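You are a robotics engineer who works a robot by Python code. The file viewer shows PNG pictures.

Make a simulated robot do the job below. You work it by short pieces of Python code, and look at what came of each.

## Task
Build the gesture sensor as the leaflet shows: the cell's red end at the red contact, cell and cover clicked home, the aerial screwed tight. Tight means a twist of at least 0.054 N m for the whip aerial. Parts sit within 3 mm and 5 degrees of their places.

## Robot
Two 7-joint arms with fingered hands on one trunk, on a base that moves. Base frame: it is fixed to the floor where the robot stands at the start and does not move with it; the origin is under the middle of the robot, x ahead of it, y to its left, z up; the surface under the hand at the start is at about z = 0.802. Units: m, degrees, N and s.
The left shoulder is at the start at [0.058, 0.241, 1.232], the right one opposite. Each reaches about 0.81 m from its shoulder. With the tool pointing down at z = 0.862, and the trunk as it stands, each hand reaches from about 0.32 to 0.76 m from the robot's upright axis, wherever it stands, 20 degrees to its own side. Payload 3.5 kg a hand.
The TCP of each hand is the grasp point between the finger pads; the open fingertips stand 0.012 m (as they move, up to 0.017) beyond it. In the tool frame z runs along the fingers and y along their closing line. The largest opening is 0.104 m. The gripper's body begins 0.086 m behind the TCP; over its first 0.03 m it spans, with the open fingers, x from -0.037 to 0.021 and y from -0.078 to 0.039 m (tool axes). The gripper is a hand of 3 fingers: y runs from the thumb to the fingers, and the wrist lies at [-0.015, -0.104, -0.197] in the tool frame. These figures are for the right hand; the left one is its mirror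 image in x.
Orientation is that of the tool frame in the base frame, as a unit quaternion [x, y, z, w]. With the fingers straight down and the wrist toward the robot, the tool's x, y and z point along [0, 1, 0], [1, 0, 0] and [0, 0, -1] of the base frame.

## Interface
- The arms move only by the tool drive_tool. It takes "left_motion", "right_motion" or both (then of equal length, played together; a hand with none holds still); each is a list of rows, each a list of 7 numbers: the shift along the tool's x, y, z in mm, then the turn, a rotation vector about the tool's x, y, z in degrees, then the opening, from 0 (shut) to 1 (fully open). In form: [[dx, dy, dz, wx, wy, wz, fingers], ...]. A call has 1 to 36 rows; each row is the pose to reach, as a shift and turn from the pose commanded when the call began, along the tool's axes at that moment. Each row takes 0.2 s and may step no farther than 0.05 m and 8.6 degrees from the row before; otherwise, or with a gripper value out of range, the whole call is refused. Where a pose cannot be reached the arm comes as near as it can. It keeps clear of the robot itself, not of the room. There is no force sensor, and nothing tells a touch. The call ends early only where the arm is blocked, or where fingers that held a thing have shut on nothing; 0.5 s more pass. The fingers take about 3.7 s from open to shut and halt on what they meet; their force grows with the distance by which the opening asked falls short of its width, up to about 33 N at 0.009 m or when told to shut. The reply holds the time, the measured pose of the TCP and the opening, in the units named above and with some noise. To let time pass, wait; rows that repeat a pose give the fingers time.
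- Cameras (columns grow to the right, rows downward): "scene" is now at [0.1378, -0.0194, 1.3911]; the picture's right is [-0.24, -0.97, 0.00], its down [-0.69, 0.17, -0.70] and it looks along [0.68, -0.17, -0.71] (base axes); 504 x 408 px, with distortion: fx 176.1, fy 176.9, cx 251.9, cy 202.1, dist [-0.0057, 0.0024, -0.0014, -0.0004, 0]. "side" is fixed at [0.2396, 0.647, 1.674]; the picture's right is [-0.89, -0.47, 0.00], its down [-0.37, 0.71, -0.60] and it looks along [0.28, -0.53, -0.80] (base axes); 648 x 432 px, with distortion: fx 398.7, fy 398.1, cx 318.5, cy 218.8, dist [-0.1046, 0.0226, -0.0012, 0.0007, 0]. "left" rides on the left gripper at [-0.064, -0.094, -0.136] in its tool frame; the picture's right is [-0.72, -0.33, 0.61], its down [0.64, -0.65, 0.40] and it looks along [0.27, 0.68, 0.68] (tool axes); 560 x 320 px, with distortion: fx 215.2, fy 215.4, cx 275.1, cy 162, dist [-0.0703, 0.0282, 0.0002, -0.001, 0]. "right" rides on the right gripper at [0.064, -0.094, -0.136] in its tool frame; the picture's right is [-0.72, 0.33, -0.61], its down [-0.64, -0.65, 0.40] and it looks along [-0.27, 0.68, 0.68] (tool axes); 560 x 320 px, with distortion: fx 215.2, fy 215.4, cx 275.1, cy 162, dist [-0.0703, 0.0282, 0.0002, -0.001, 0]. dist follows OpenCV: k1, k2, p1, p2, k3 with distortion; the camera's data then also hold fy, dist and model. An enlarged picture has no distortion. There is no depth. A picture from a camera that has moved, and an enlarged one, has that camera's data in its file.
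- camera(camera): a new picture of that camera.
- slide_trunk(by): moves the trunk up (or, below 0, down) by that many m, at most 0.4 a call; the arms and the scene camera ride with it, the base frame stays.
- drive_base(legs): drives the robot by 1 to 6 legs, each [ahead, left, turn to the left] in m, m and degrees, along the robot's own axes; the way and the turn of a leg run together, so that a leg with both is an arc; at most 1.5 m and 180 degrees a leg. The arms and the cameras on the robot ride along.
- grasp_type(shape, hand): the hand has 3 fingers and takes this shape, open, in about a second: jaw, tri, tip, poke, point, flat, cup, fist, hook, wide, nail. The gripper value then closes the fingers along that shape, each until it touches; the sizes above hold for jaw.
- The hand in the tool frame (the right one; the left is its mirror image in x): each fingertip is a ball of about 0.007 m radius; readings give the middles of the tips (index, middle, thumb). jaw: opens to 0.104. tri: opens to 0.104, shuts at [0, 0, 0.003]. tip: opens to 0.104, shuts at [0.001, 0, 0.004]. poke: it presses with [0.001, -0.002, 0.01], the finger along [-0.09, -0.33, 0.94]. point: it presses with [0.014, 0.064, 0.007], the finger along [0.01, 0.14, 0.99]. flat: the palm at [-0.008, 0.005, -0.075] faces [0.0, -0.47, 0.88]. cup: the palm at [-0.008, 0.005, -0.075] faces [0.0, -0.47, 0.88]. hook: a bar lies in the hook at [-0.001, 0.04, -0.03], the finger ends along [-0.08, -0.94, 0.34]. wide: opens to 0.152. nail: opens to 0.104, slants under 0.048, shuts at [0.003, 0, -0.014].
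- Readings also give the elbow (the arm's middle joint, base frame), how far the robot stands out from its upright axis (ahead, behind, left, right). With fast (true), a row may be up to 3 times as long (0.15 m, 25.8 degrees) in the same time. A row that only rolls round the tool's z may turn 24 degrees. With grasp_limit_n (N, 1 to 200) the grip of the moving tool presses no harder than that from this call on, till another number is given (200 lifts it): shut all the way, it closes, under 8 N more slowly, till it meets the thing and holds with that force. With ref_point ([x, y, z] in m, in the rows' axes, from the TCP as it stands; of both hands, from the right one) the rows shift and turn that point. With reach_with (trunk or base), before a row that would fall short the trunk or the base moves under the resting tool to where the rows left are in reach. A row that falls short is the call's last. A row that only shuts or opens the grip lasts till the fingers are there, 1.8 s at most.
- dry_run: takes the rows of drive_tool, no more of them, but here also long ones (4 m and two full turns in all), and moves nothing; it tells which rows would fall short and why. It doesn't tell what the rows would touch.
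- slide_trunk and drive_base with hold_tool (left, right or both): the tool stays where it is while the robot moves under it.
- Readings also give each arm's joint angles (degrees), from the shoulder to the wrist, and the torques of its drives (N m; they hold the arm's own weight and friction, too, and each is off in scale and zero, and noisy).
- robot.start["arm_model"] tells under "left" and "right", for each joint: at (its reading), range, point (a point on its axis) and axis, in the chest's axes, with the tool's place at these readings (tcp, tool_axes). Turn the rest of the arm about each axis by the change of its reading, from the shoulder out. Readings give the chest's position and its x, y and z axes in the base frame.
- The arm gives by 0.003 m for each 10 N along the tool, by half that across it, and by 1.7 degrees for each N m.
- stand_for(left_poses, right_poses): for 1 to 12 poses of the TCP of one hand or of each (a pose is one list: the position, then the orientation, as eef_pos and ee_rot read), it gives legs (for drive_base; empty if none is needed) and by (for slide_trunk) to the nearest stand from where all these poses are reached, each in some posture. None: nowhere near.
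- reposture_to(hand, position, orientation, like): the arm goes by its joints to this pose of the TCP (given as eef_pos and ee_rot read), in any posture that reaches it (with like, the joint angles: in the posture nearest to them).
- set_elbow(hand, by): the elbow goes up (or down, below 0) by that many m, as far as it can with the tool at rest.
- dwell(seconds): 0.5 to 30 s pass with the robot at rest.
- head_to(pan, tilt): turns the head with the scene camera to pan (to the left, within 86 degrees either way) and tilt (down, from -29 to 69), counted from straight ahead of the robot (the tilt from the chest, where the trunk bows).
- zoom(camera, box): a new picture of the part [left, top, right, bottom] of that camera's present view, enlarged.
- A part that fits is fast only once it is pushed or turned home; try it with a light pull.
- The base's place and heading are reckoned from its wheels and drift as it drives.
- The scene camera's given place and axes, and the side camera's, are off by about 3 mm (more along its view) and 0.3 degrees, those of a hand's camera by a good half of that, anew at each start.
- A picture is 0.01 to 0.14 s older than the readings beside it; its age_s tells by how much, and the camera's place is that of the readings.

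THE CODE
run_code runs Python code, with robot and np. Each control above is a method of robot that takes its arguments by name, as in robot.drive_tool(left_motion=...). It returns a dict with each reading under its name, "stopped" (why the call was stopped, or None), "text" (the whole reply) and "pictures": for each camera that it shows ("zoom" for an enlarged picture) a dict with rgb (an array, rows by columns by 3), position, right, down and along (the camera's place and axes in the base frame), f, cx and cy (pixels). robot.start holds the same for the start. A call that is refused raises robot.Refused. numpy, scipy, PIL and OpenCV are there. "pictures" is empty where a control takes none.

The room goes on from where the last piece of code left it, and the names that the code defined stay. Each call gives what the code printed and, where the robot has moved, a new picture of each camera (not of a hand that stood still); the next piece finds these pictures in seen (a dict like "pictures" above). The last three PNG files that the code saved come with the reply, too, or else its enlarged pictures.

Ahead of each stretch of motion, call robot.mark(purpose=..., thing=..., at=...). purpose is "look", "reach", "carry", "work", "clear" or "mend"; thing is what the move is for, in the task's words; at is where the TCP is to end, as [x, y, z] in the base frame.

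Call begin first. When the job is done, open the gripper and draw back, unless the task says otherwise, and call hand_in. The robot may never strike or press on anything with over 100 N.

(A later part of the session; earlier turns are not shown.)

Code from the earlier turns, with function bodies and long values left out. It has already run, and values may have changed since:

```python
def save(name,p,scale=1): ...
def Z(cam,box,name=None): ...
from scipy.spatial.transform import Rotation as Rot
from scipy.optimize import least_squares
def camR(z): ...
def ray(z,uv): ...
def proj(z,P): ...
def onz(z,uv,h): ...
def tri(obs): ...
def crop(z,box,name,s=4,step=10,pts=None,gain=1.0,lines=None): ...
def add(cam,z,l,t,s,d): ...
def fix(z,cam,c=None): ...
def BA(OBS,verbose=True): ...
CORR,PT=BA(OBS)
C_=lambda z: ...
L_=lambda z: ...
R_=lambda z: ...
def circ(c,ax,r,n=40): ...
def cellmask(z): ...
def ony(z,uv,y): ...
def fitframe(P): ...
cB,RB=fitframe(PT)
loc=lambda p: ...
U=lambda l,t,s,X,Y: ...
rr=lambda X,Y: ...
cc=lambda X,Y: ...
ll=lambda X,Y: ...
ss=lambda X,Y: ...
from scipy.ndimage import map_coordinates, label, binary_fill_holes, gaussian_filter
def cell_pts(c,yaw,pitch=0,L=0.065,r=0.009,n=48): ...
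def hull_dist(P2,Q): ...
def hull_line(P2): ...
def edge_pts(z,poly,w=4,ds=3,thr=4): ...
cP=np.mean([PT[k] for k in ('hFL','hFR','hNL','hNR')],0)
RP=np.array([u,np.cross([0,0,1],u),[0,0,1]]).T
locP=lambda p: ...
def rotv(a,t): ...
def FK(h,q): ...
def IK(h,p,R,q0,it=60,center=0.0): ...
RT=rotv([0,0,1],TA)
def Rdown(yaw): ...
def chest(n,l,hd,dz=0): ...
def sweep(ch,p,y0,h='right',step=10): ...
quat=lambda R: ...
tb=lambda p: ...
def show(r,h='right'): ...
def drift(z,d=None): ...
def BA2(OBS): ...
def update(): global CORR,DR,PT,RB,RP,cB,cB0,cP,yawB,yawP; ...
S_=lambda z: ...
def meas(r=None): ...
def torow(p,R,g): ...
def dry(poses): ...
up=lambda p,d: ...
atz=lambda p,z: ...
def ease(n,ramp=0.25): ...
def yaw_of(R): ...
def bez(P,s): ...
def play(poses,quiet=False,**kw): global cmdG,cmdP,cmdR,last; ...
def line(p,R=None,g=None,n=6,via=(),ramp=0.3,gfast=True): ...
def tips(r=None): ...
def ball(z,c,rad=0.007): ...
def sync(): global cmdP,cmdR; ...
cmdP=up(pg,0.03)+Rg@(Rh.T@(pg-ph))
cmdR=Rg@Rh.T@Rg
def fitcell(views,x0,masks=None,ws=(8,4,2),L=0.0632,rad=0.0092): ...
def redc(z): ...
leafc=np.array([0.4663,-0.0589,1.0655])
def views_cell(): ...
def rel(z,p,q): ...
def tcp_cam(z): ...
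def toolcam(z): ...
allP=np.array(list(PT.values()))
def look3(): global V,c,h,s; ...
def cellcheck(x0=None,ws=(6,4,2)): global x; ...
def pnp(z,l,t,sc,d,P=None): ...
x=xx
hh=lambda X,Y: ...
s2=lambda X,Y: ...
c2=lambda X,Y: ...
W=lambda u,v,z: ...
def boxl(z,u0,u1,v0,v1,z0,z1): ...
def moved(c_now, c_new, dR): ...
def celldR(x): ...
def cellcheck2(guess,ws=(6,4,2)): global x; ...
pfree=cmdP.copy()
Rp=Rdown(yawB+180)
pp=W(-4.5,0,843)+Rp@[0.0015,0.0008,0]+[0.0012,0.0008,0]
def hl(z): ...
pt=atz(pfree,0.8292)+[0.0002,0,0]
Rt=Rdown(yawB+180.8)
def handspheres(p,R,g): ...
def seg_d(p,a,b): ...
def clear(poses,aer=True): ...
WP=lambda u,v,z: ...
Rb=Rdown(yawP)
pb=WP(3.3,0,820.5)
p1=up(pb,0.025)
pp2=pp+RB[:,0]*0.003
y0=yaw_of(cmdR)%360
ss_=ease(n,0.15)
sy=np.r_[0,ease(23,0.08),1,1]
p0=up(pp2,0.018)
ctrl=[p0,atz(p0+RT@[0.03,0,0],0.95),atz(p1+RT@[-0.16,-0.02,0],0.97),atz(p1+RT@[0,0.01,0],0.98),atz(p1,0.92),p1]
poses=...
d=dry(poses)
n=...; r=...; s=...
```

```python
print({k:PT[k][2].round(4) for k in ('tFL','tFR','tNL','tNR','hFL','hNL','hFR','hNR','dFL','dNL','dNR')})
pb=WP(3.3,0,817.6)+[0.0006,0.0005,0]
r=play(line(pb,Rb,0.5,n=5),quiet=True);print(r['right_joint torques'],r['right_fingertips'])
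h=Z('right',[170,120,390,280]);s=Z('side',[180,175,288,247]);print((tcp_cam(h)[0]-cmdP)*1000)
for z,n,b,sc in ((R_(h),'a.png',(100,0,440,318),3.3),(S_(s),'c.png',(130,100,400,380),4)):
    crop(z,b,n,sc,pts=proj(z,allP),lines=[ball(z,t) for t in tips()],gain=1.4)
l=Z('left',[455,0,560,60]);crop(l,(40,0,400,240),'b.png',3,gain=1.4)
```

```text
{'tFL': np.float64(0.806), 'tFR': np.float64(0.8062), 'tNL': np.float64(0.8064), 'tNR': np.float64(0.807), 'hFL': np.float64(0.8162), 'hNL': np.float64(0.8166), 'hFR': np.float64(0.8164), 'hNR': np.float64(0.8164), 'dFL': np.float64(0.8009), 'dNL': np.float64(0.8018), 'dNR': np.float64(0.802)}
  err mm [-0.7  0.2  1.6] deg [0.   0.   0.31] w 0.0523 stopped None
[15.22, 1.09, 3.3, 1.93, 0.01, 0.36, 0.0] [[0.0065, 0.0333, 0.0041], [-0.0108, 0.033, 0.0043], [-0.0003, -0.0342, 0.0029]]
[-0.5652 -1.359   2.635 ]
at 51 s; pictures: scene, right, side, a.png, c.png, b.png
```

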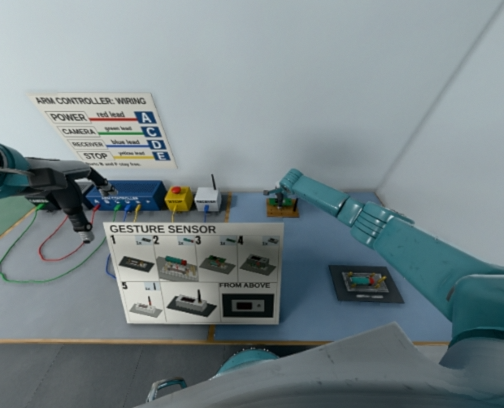

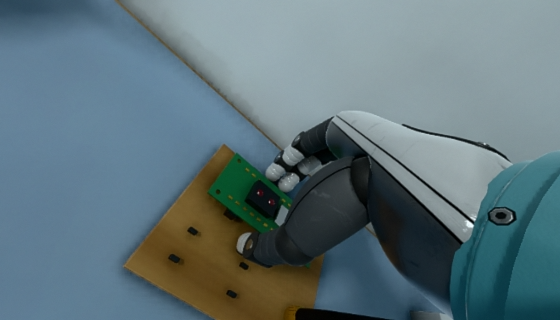

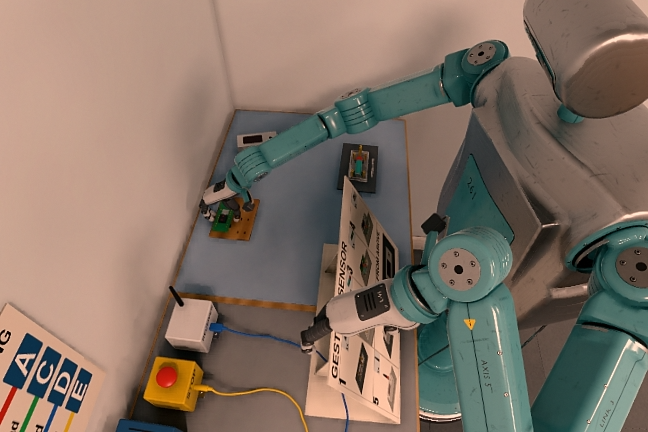

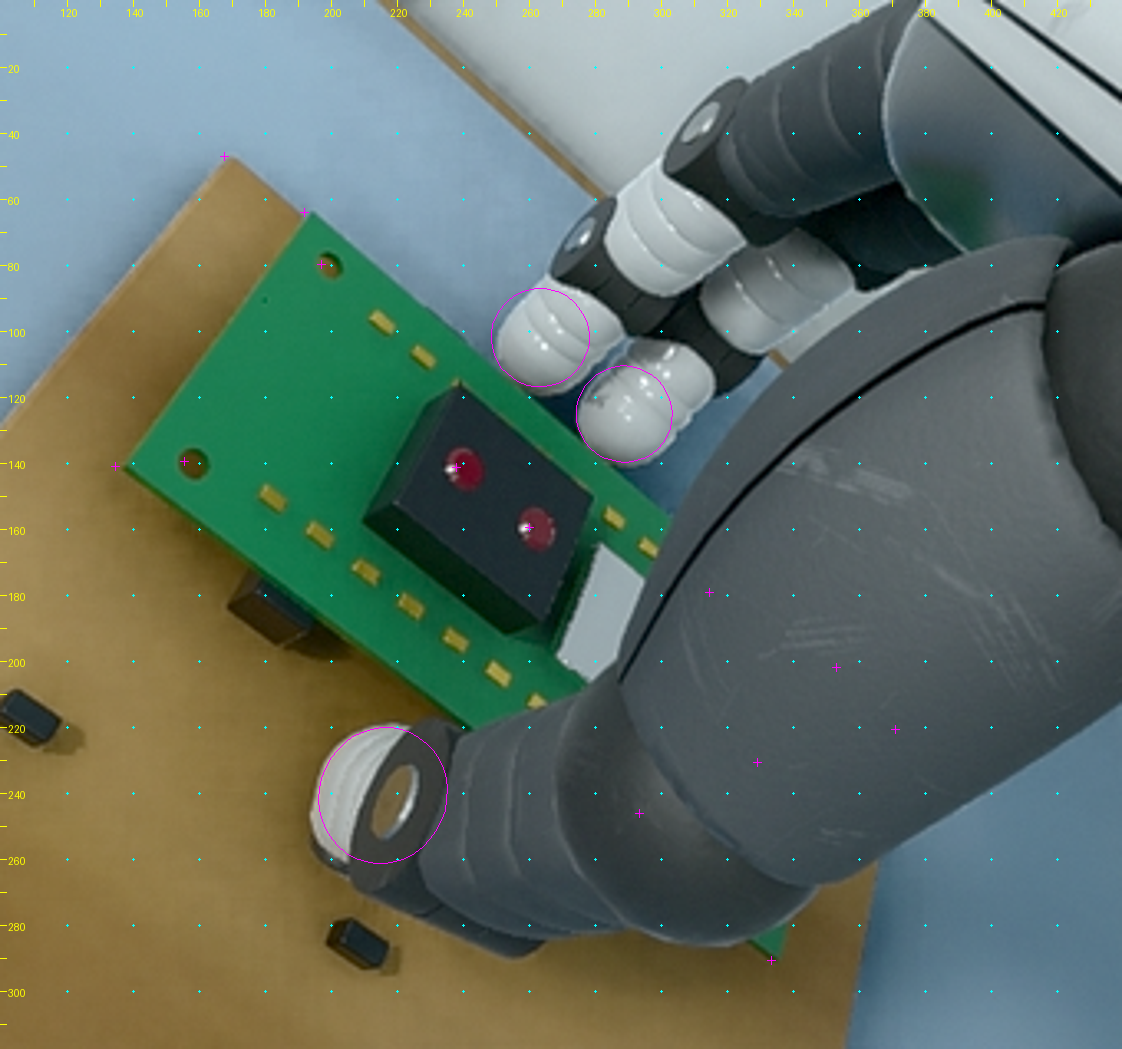

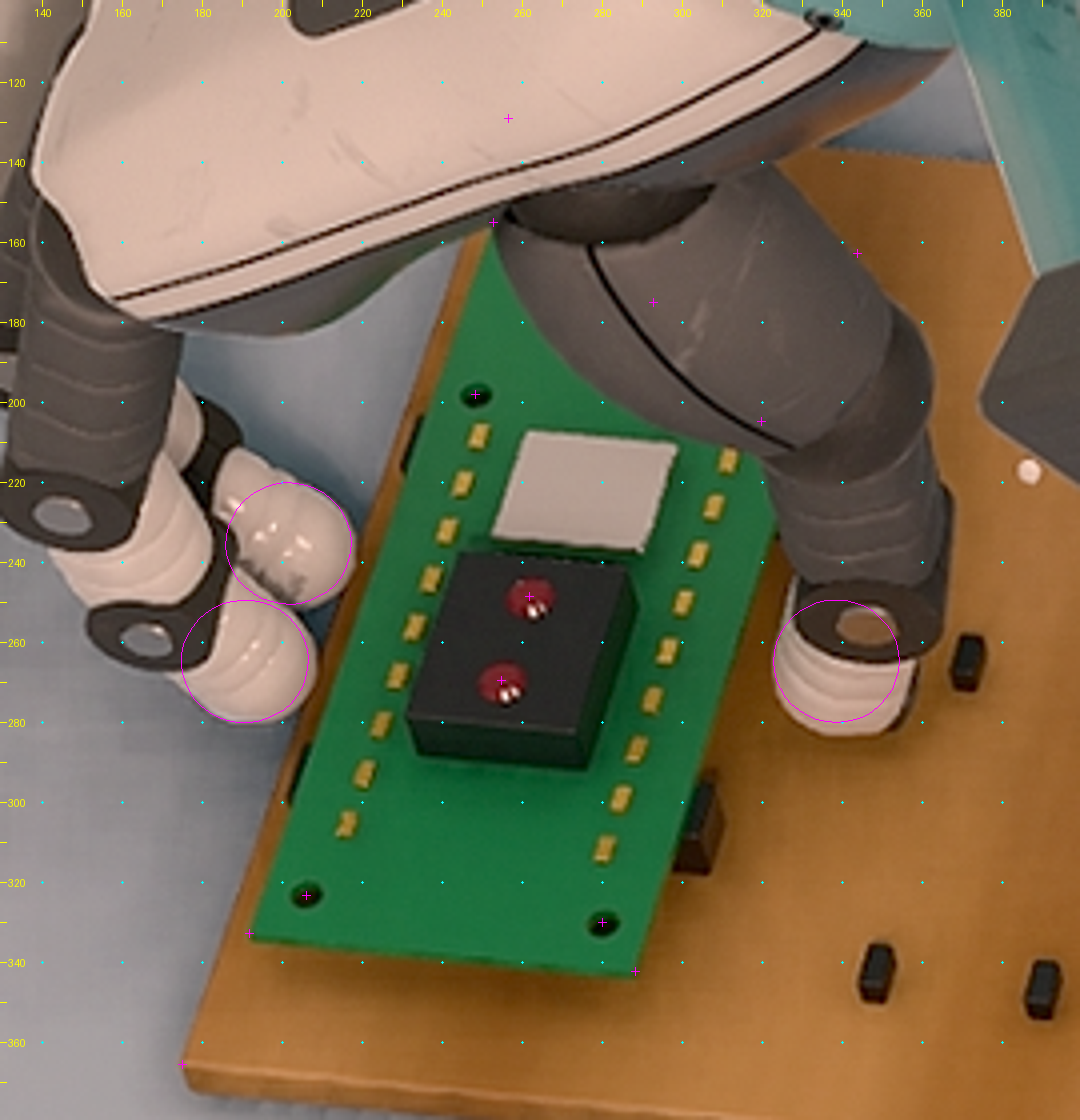

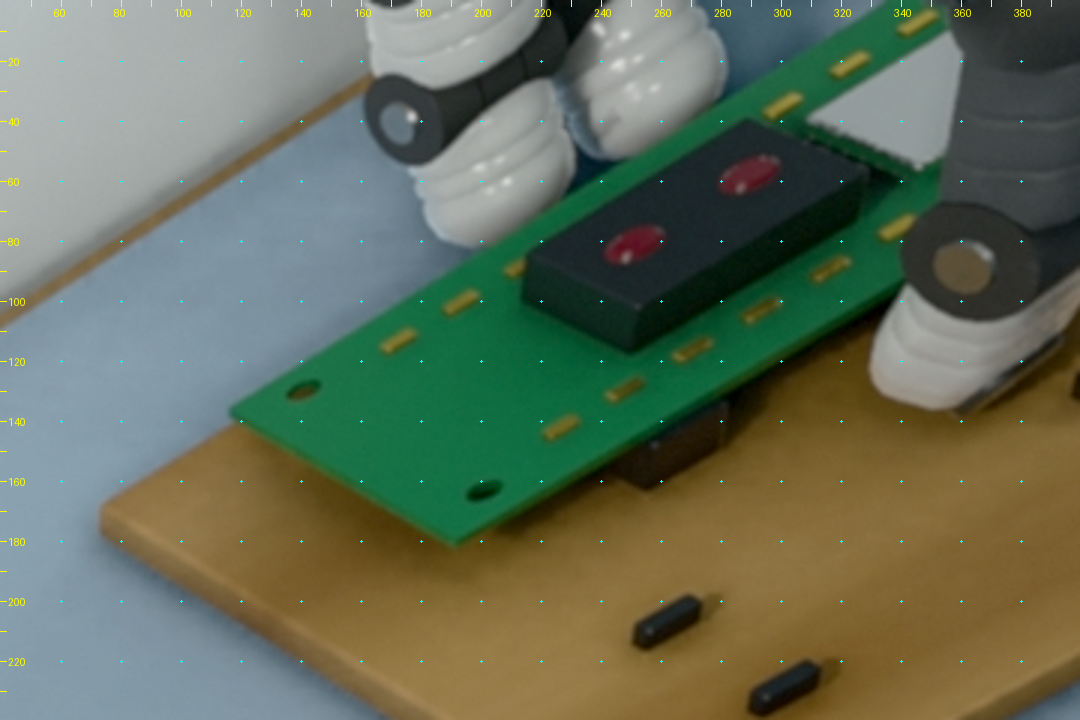

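```python
r=play([(cmdP,cmdR,0.0),(cmdP,cmdR,0.0)],grasp_limit_n=7,quiet=True);print(r['right_fingertips'])
if 0.034<r['right_width']<0.048:
    robot.mark(purpose='carry',thing='board',at=W(3.3,0,840).tolist())
    r=play(line(up(cmdP,0.016),n=4),quiet=True);print(r['right_fingertips'])
h=Z('right',[170,120,390,280]);s=Z('side',[180,175,288,247]);c=Z('scene',[240,172,324,240]);print((tcp_cam(h)[0]-cmdP)*1000)
for z,n,b,sc in ((R_(h),'a.png',(100,0,440,318),3.3),(S_(s),'c.png',(130,100,400,380),4)):
    crop(z,b,n,sc,gain=1.4)
l=Z('left',[455,0,560,60]);crop(l,(40,0,400,240),'b.png',3,gain=1.4)
```

```text
err mm [-0.7  0.5  1.9] deg [ 0.19 -0.13  0.31] w 0.0403 stopped None
[[0.0057, 0.0269, 0.0038], [-0.0104, 0.028, 0.0042], [0.0003, -0.0274, 0.003]]
  err mm [-0.8 -1.1  1.7] deg [ 0.03 -0.16  0.31] w 0.0299 stopped stopped in row 4 (right hand): the held thing left the tool; the commanded pose is now the measured one
[[0.0063, 0.0189, 0.0027], [-0.011, 0.0239, 0.0037], [0.0, -0.0211, 0.0013]]
[-1.2841 -1.4829  0.672 ]
at 54 s; pictures: scene, right, side, a.png, c.png, b.png
```

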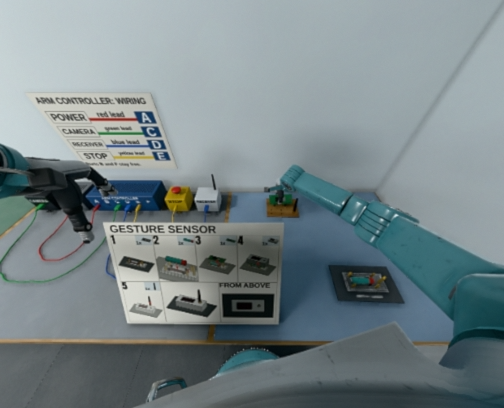

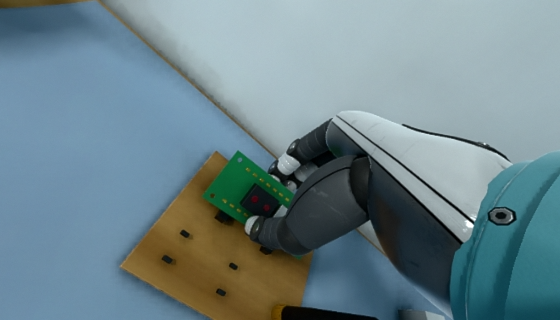

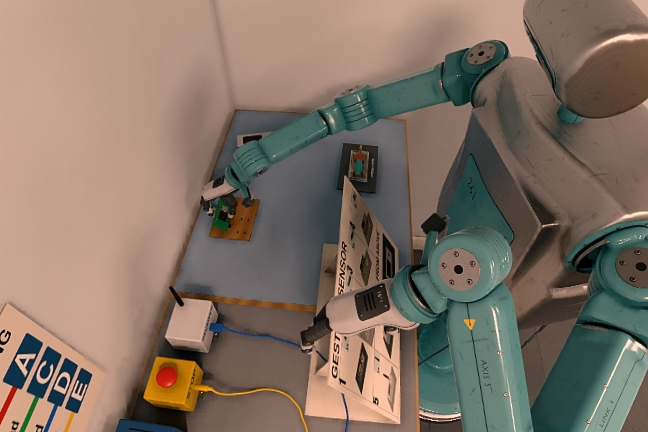

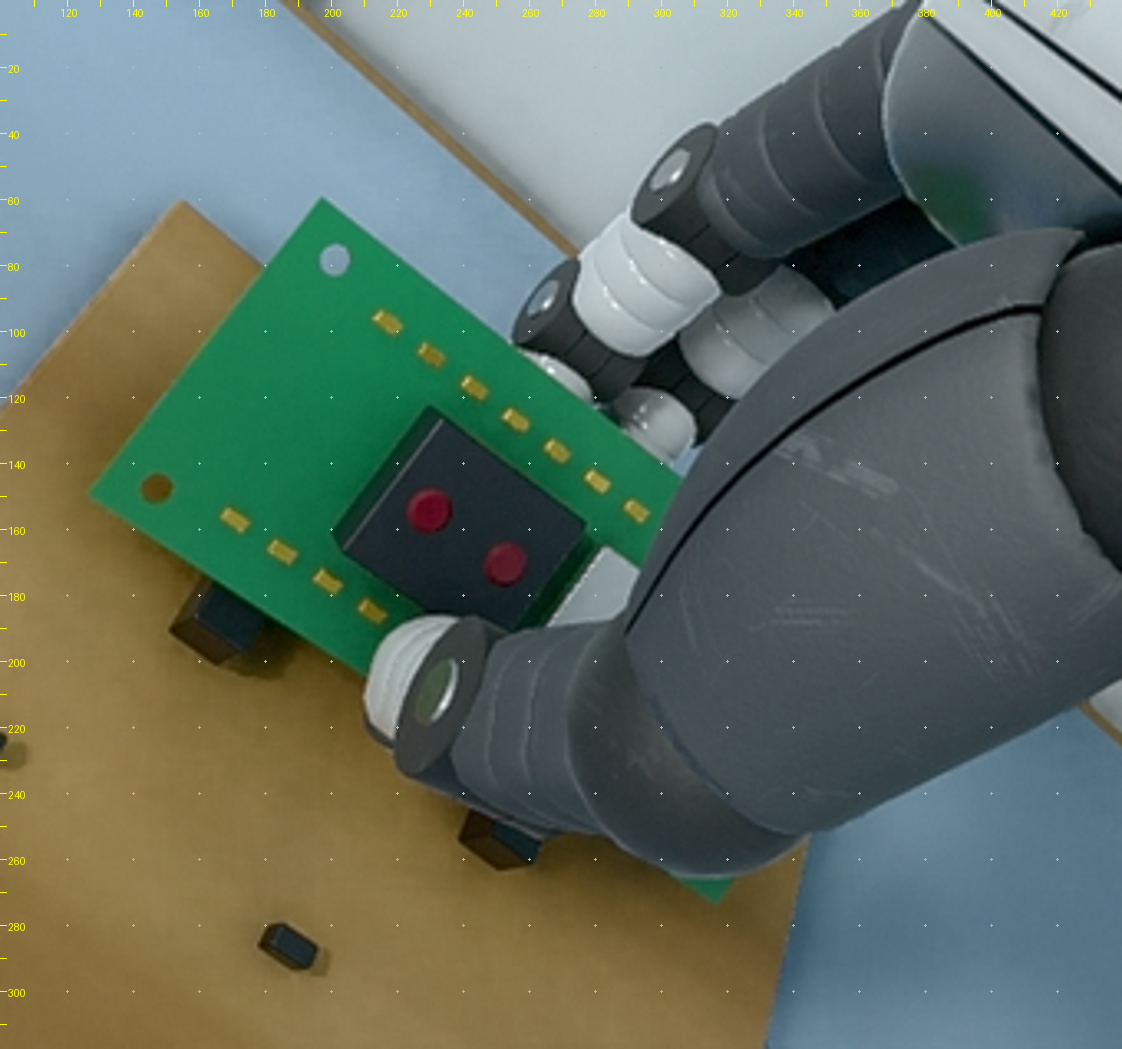

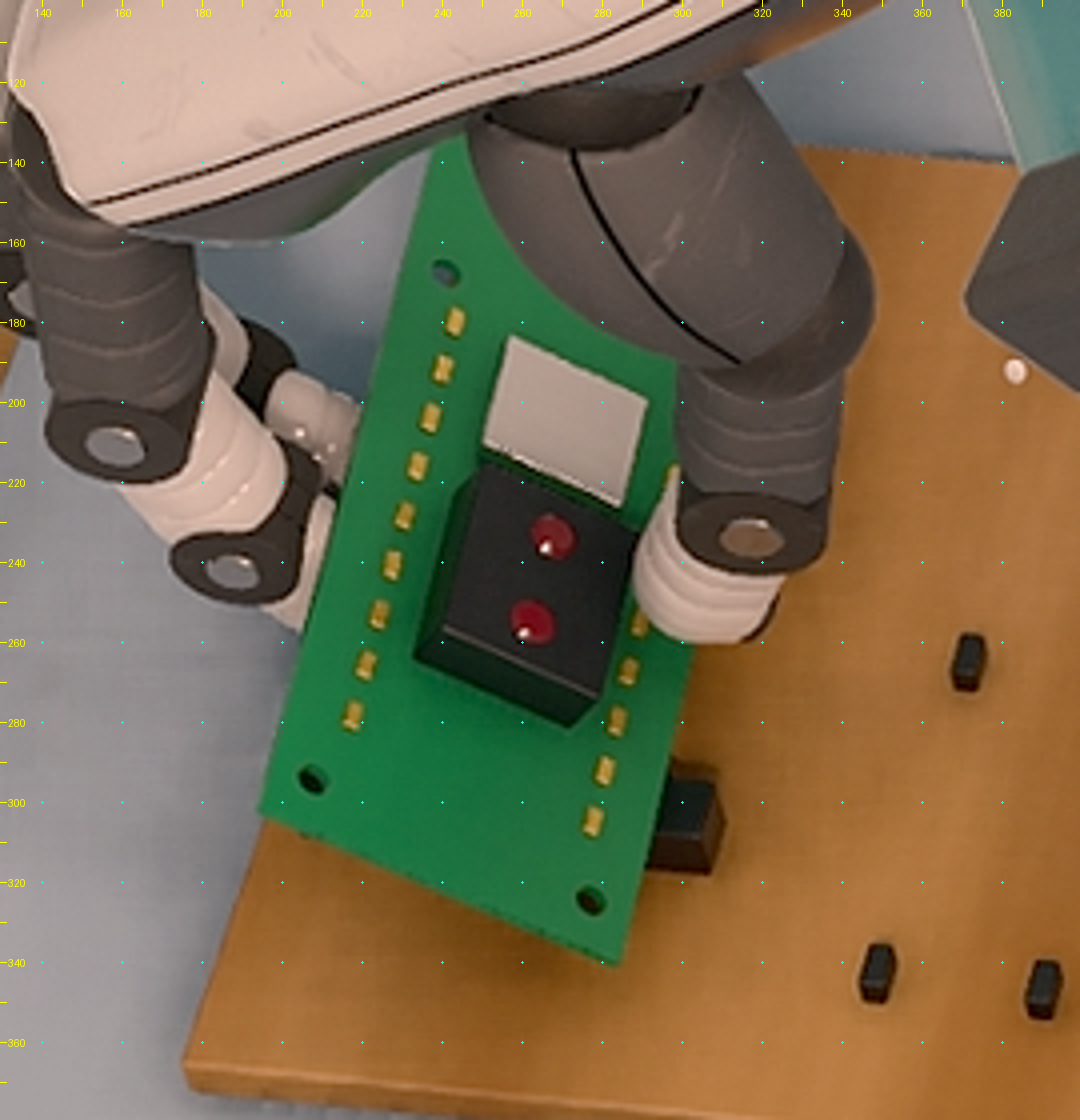

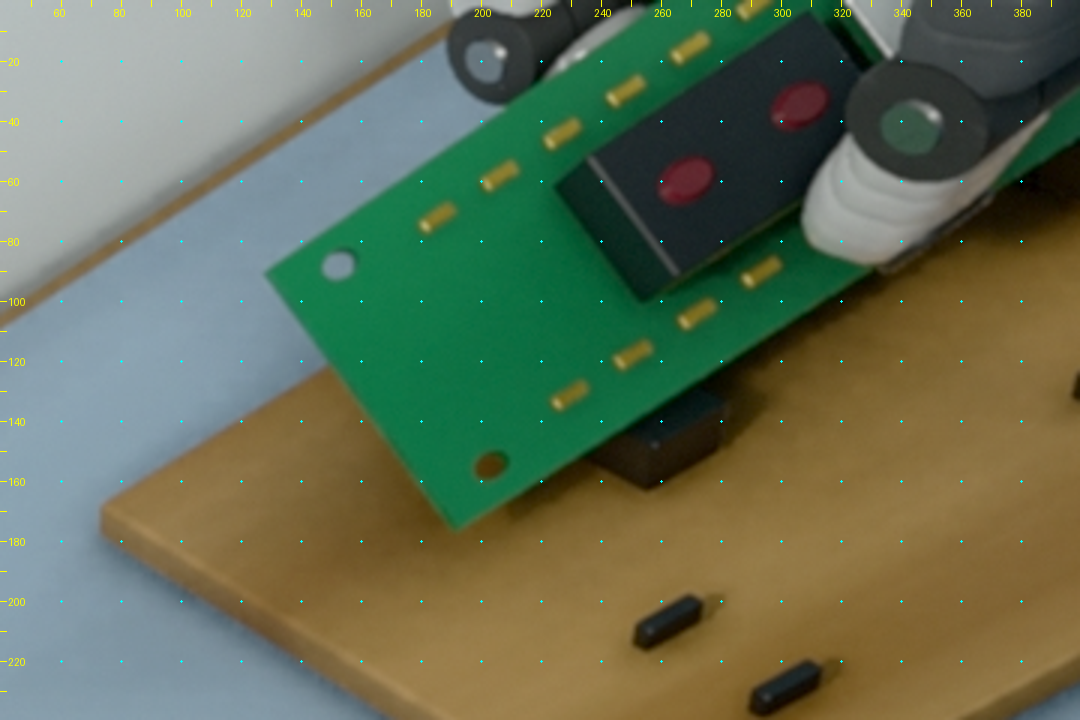

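```python
sync()
h2=Z('right',[170,120,390,280]);s2_=Z('side',[180,175,288,247])
print(np.abs(gaussian_filter(h2['rgb'].astype(float),(1,1,0))-gaussian_filter(h['rgb'].astype(float),(1,1,0))).max())
BM={k:np.array(v)/1000 for k,v in dict(hFL=(-36,17,0),hFR=(36,17,0),hNL=(-36,-17,0),hNR=(36,-17,0),hB=(52,0,0),bFL=(-41.8,22,0),bFR=(62.1,22,0),bNL=(-41.8,-22,0),bNR=(62.1,-22,0),lL=(-10.1,-0.1,8.3),lR=(1.9,-0.1,8.3)).items()}
def fitrigid(M,obs,c0,R0):
    O=[(z,np.array([M[k] for k in d]),np.array([U(l,t,sc,*d[k]) for k in d])) for z,l,t,sc,d in obs]
    f=lambda x:np.concatenate([(proj(z,c0+x[:3]+X@(Rot.from_rotvec(x[3:]).as_matrix()@R0).T)-uv).ravel() for z,X,uv in O])
    s=least_squares(f,np.zeros(6),x_scale=[.001]*3+[.02]*3,loss='soft_l1');print('res px',np.abs(s.fun).mean().round(2),np.abs(s.fun).max().round(2))
    return c0+s.x[:3],Rot.from_rotvec(s.x[3:]).as_matrix()@R0
cb,Rbd=fitrigid(BM,[(R_(h),100,0,3.3,dict(hFL=(334,259),hNL=(157,488),bFL=(322,197),bNL=(88,492),bNR=(718,903),lL=(429,510),lR=(504,563))),(S_(s),130,100,4,dict(hFL=(312,779),hNL=(590,901),hFR=(445,272),lL=(532,622),lR=(552,536),bNL=(618,964)))],up(cP,0.012),RP)
print(locP(cb),np.degrees(Rot.from_matrix(RP.T@Rbd).as_rotvec()))
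for k in ('bFL','bFR','bNL','bNR'): print(k,locP(cb+Rbd@BM[k]))
print([locP(t).round(1) for t in tips()])
crop(h2,(100,0,440,318),'a.png',2.5,gain=1.4);crop(s2_,(130,100,400,380),'b.png',3,gain=1.4)
```

```text
12.230753304185782
res px 0.37 0.69
[ -0.0013  -0.0037 829.3955] [38.2981  1.1532  3.5904]
bFL [-42.8489  14.5244 842.9698]
bFR [ 60.8344  21.2295 843.1278]
bNL [-40.5794 -19.927  815.6942]
bNR [ 63.1039 -13.2218 815.8522]
[array([ -2.6,  18.5, 832.6]), array([ 14.6,  23.6, 831.7]), array([  3.9, -21.5, 833.9])]
at 54 s; pictures: a.png, b.png
```

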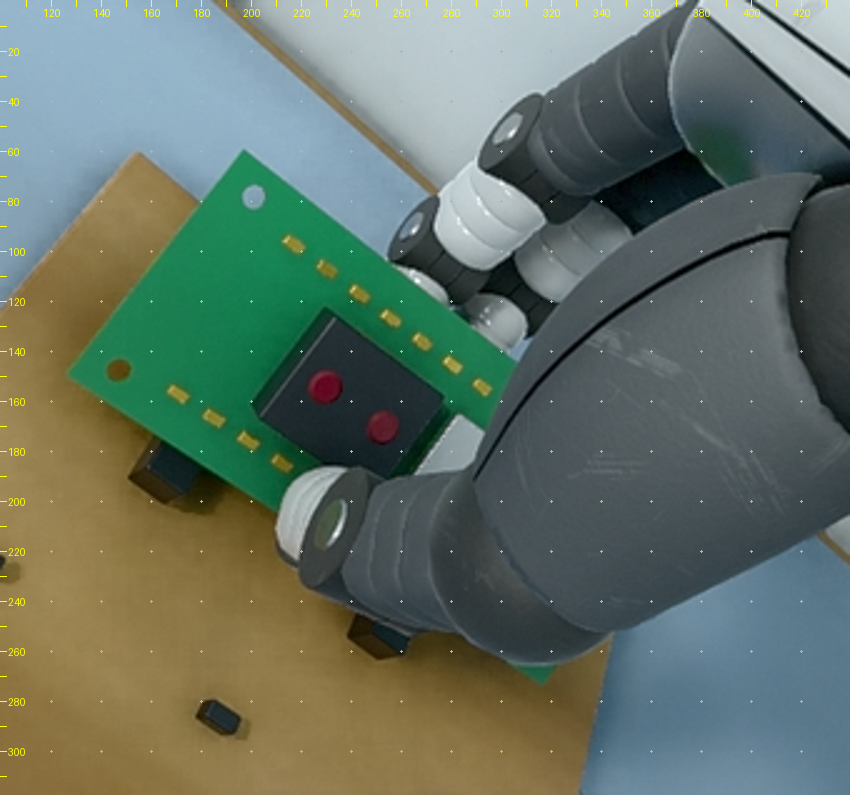

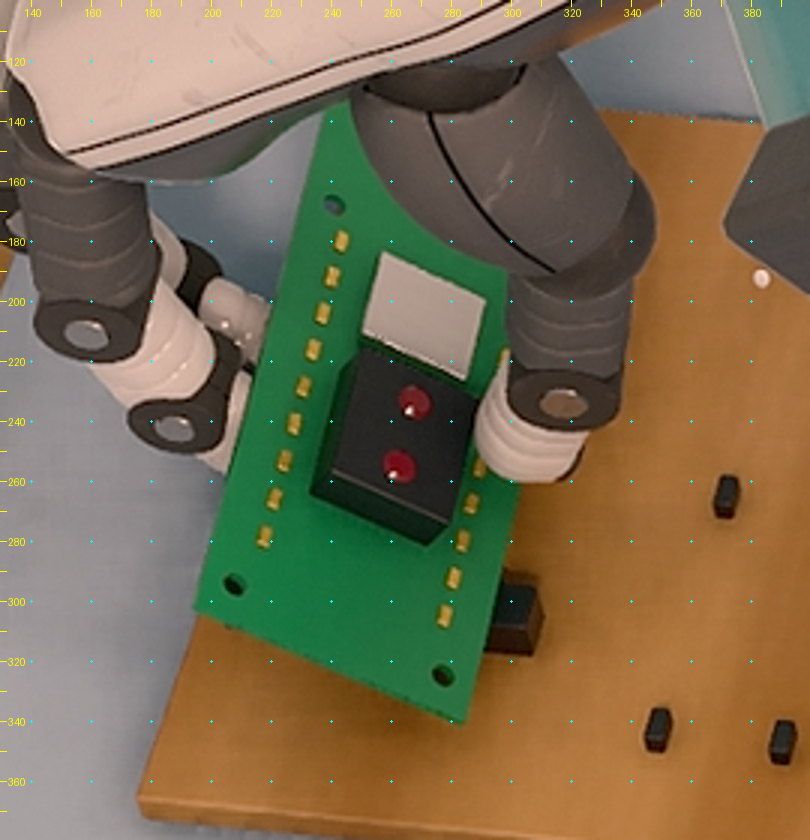

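```python
robot.mark(purpose='mend',thing='board',at=pb.tolist())
pl=WP(3.3,0,820.5)+[0.0006,0.0005,0]
poses=[(p_,R_0,g) for (p_,R_0,_),g in zip(line(pl,Rb,n=6),(0.33,0.36,0.38,0.39,0.41,0.44))]+[(pl+RP[:,1]*0.002,Rb,0.6)]
pu=WP(0,-12,858)
poses+=[(bez([poses[-1][0],atz(pl,0.85),pu],s_),Rb,0.62) for s_ in ease(5)]
r=play(poses)
h=Z('right',[170,120,390,280]);s=Z('side',[180,175,288,247]);c=Z('scene',[240,172,324,240])
crop(h,(80,0,420,318),'a.png',3.3,gain=1.4);crop(s,(130,100,400,380),'b.png',4,gain=1.4);crop(c,(140,110,370,290),'c.png',5,gain=1.4)
```

```text
stopped None t 57.0
  right_eef_pos [0.7552, 0.1855, 0.856]
  right_ee_rot [0.571, 0.821, -0.001, 0.001]
  right_width 0.063
  right_fingertips [[0.0063, 0.0391, 0.0037], [-0.0106, 0.038, 0.0045], [0.0005, -0.0406, 0.003]]
  right_joint angles [59.5, 29.1, -57.9, 67.0, 28.1, -62.8, 52.1]
  right_joint torques [16.54, 1.07, 4.19, 2.39, -0.22, 0.34, 0.02]
  chest position [0.1074, 0.0461, 1.2333]
  robot x, y, heading [0.0765, 0.0188, 35.1]
  elbow(table) [ 0.447 -0.289  1.079]
  err mm [-1.   0.6 -2. ] deg [-0.16 -0.03 -0.26] w 0.063 stopped None
  * right joints allow a turn about the tool's z of [60.0, -60.0]
at 57 s; pictures: scene, right, side, a.png, b.png, c.png
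```

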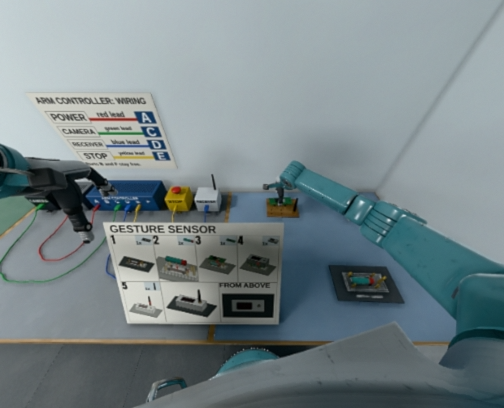

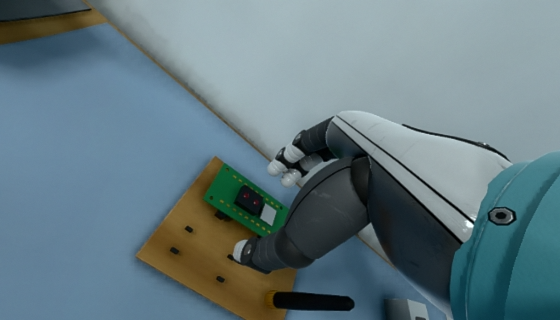

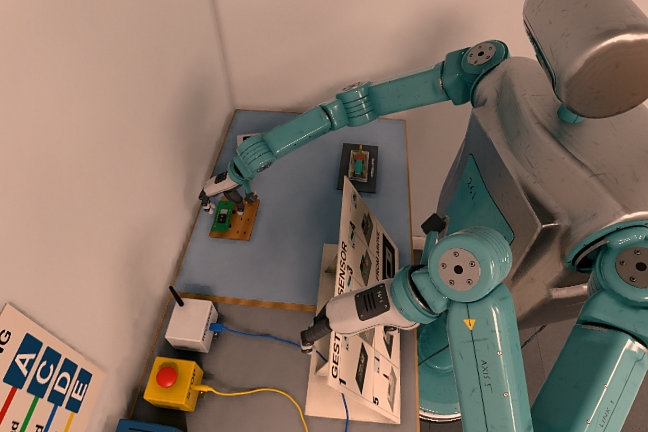

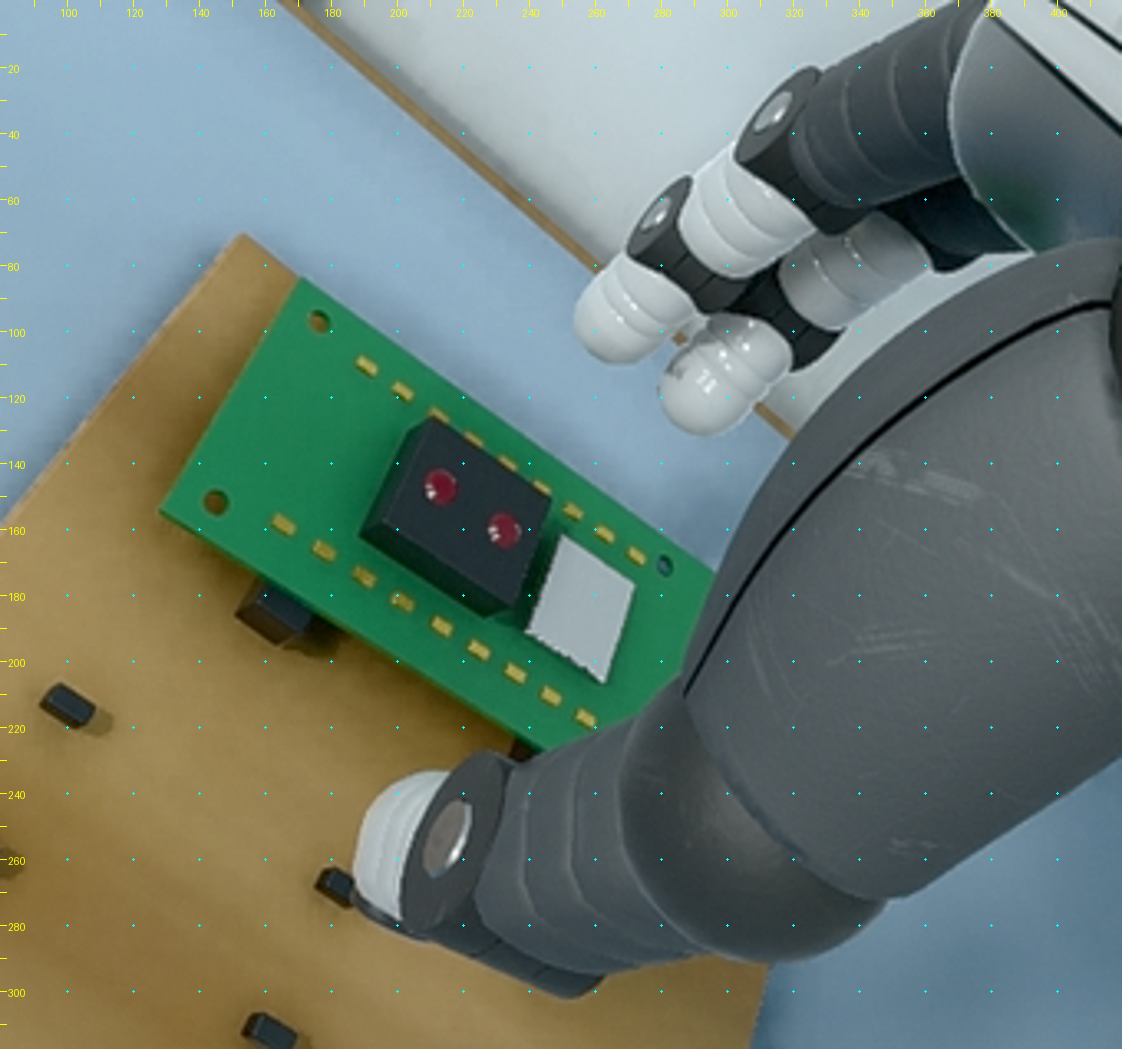

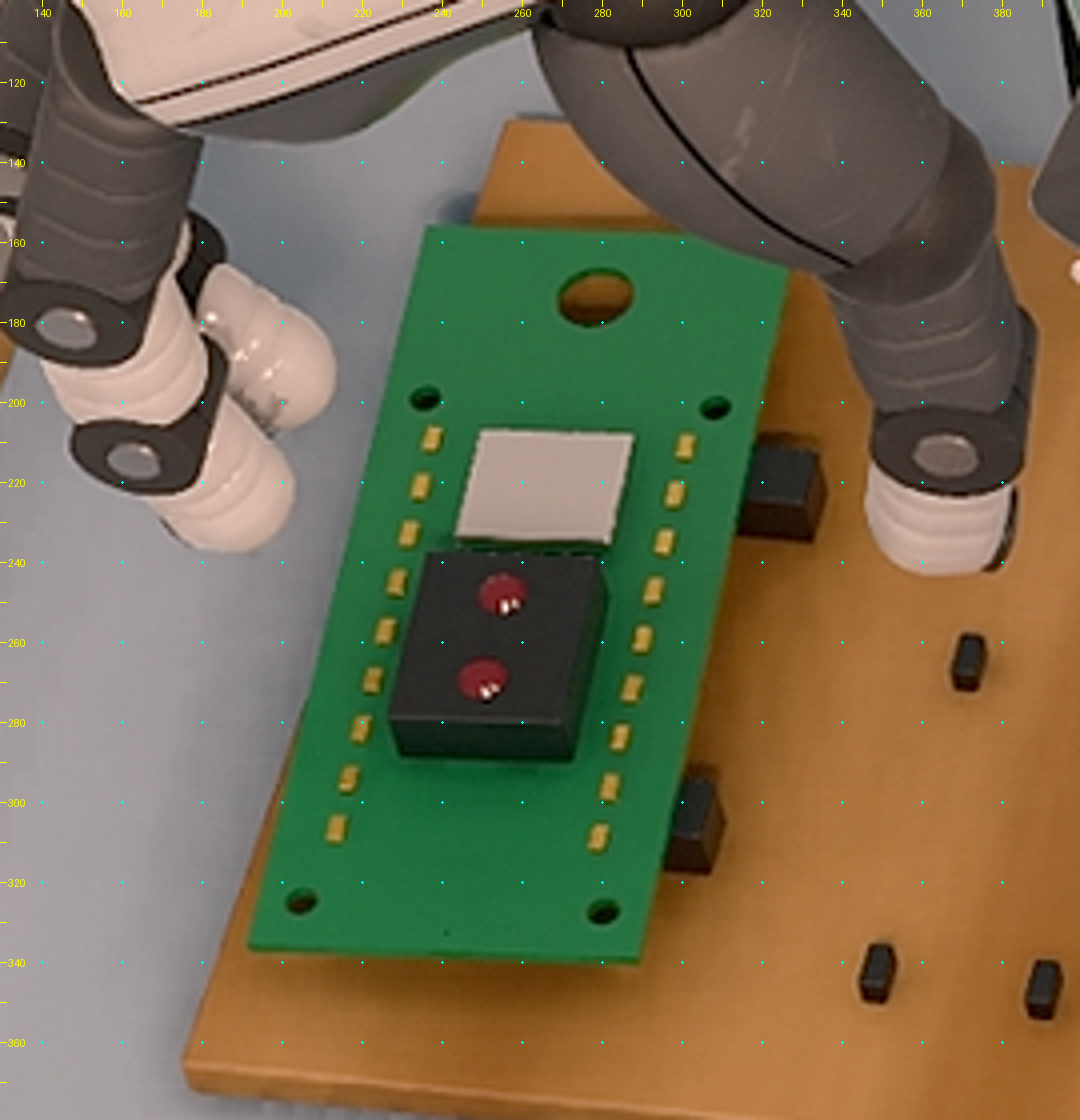

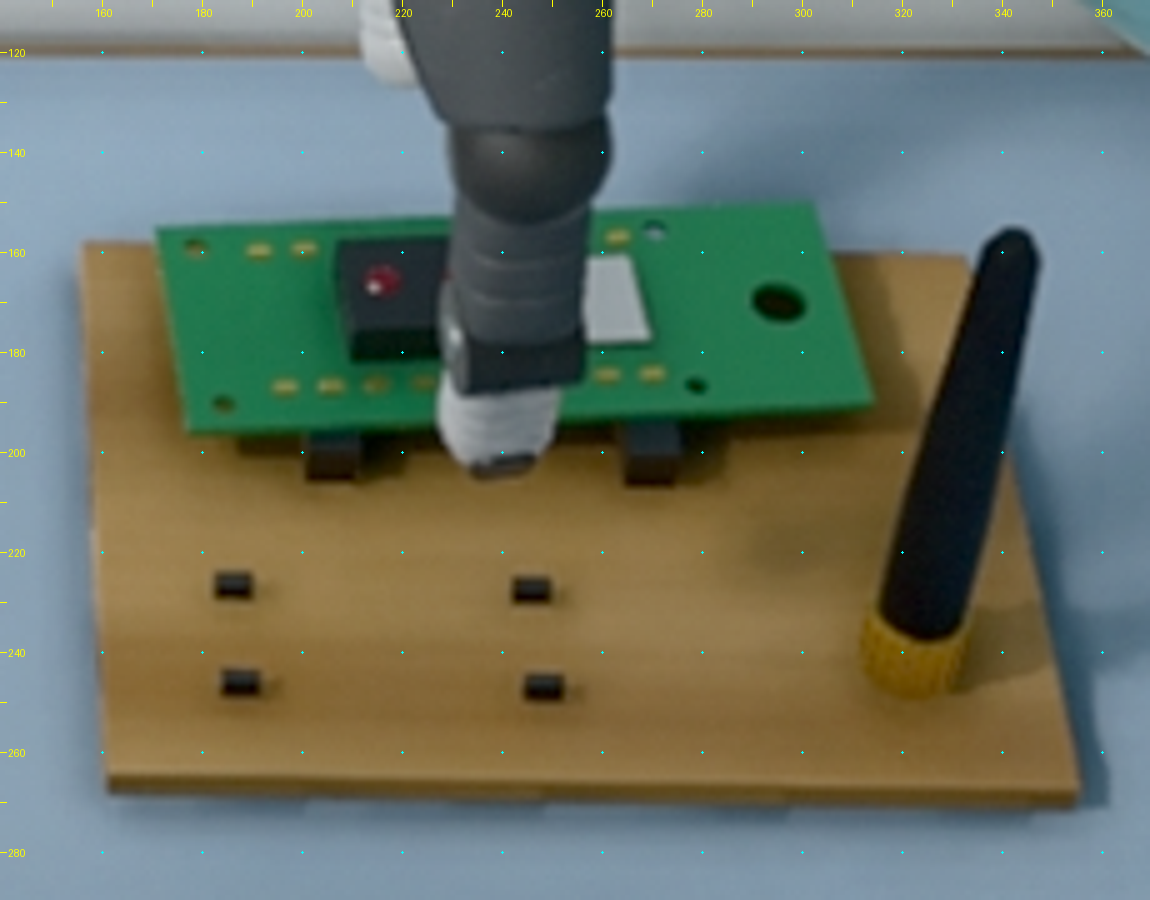

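```python
cb,Rbd=fitrigid(BM,[(C_(c),140,110,5,dict(hFL=(195,247),hNL=(223,404),hFR=(654,230),hNR=(696,386),hB=(778,303),bFL=(156,227),bNL=(186,431),bFR=(813,201),bNR=(874,403))),(S_(s),130,100,4,dict(hFL=(301,901),hNL=(603,911),hFR=(426,398),hNR=(715,408),hB=(596,297),lL=(483,679),lR=(503,593),bFR=(427,226)))],cP,RP)
print(locP(cb),np.degrees(Rot.from_matrix(RP.T@Rbd).as_rotvec()))
yawb=yaw_of(Rbd)
r=robot.grasp_type(shape='nail',hand='right');last=r;cmdG=1.0;print(r['text'])
Rb=Rdown(yawb);ph_=atz(cb+Rbd[:,0]*0.004,0.84)
r=play(line(ph_,Rb,0.46,n=9))
print(r['text'])
h=Z('right',[170,120,390,280]);s=Z('side',[180,175,288,247]);l=Z('left',[455,0,560,60])
crop(R_(h),(100,0,440,318),'a.png',3.3,gain=1.4,lines=[ball(R_(h),t) for t in tips()]);crop(s,(130,100,400,380),'b.png',4,gain=1.4,lines=[ball(S_(s),t) for t in tips()]);crop(l,(40,0,440,240),'c.png',3,gain=1.4)
```

```text
res px 0.13 0.53
[  0.3631   3.1133 816.0945] [-0.145  -0.0059  4.2831]
time_s: 57.9
left_eef_pos: [0.2948, 0.4442, 1.136]
left_ee_rot: [0.458, 0.889, -0.001, 0.0]
left_width: 0.1037
left_shape: jaw
left_fingertips: [[-0.0056, 0.0583, 0.0031], [0.0111, 0.0579, 0.0042], [0.0009, -0.0587, 0.0023]]
left_joint angles: [72.2, 46.6, -37.2, 134.6, 62.1, -115.1, 62.9]
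left_joint torques: [9.64, 1.31, 4.36, -0.45, -0.41, 0.28, 0.11]
left_elbow: [0.0347, 0.5446, 1.1627]
right_eef_pos: [0.7552, 0.1858, 0.8561]
right_ee_rot: [0.571, 0.821, -0.001, 0.001]
right_width: 0.0971
right_shape: nail
right_fingertips: [[0.0003, 0.0582, 0.0018], [-0.0089, -0.0037, -0.0423], [-0.0002, -0.059, 0.0021]]
right_joint angles: [59.5, 29.0, -57.9, 67.0, 28.2, -62.8, 52.0]
right_joint torques: [15.96, 1.09, 4.13, 2.39, -0.22, 0.41, 0.03]
right_elbow: [0.5209, -0.1056, 1.0796]
trunk travel left (down, up): [-0.328, 0.426]
robot x, y, heading: [0.0765, 0.0189, 35.1]
stands out: [0.713, 0.24, 0.522, 0.442]
chest position: [0.1074, 0.0461, 1.2333]
chest axes: [[0.8101, 0.5767, -0.1059], [-0.5799, 0.8147, 0.0], [0.0863, 0.0614, 0.9944]]
head pan, tilt: [-13.9, 45.4]
stopped None t 60.6
  right_eef_pos [0.772, 0.1864, 0.8393]
  right_ee_rot [0.54, 0.842, -0.002, 0.001]
  right_width 0.0468
  right_fingertips [[0.0007, 0.031, -0.0141], [-0.0087, -0.0041, -0.0474], [0.0011, -0.031, -0.0136]]
  right_joint angles [60.2, 27.2, -58.0, 58.4, 31.7, -55.2, 43.7]
  right_joint torques [15.9, 0.91, 3.6, 2.34, -0.21, 0.51, 0.08]
  chest position [0.1074, 0.0461, 1.2333]
  robot x, y, heading [0.0765, 0.0189, 35.1]
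  elbow(table) [ 0.455 -0.28   1.08 ]
  err mm [-0.1  0.1 -0.7] deg [-0.25  0.03 -0.26] w 0.0468 stopped None
  * right joints allow a turn about the tool's z of [50.0, -50.0]
time_s: 60.6
left_eef_pos: [0.2948, 0.4442, 1.136]
left_ee_rot: [0.458, 0.889, -0.001, 0.0]
left_width: 0.1037
left_shape: jaw
left_fingertips: [[-0.0056, 0.0583, 0.0031], [0.0111, 0.0579, 0.0042], [0.0009, -0.0587, 0.0023]]
left_joint angles: [72.2, 46.6, -37.2, 134.6, 62.1, -115.1, 62.9]
left_joint torques: [9.76, 1.43, 4.42, -0.24, -0.43, 0.24, 0.09]
left_elbow: [0.0347, 0.5446, 1.1627]
right_eef_pos: [0.772, 0.1864, 0.8393]
right_ee_rot: [0.54, 0.842, -0.002, 0.001]
right_width: 0.0468
right_shape: nail
right_fingertips: [[0.0007, 0.031, -0.0141], [-0.0087, -0.0041, -0.0474], [0.0011, -0.031, -0.0136]]
right_joint angles: [60.2, 27.2, -58.0, 58.4, 31.7, -55.2, 43.7]
right_joint torques: [15.9, 0.91, 3.6, 2.34, -0.21, 0.51, 0.08]
right_elbow: [0.5254, -0.0957, 1.0795]
right joints allow a turn about the tool's z of: [50.0, -50.0]
trunk travel left (down, up): [-0.328, 0.426]
robot x, y, heading: [0.0765, 0.0189, 35.1]
stands out: [0.729, 0.24, 0.522, 0.431]
chest position: [0.1074, 0.0461, 1.2333]
chest axes: [[0.8101, 0.5767, -0.1059], [-0.5799, 0.8147, 0.0], [0.0863, 0.0614, 0.9944]]
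head pan, tilt: [-13.9, 45.4]
at 61 s; pictures: scene, right, side, a.png, b.png, c.png
```

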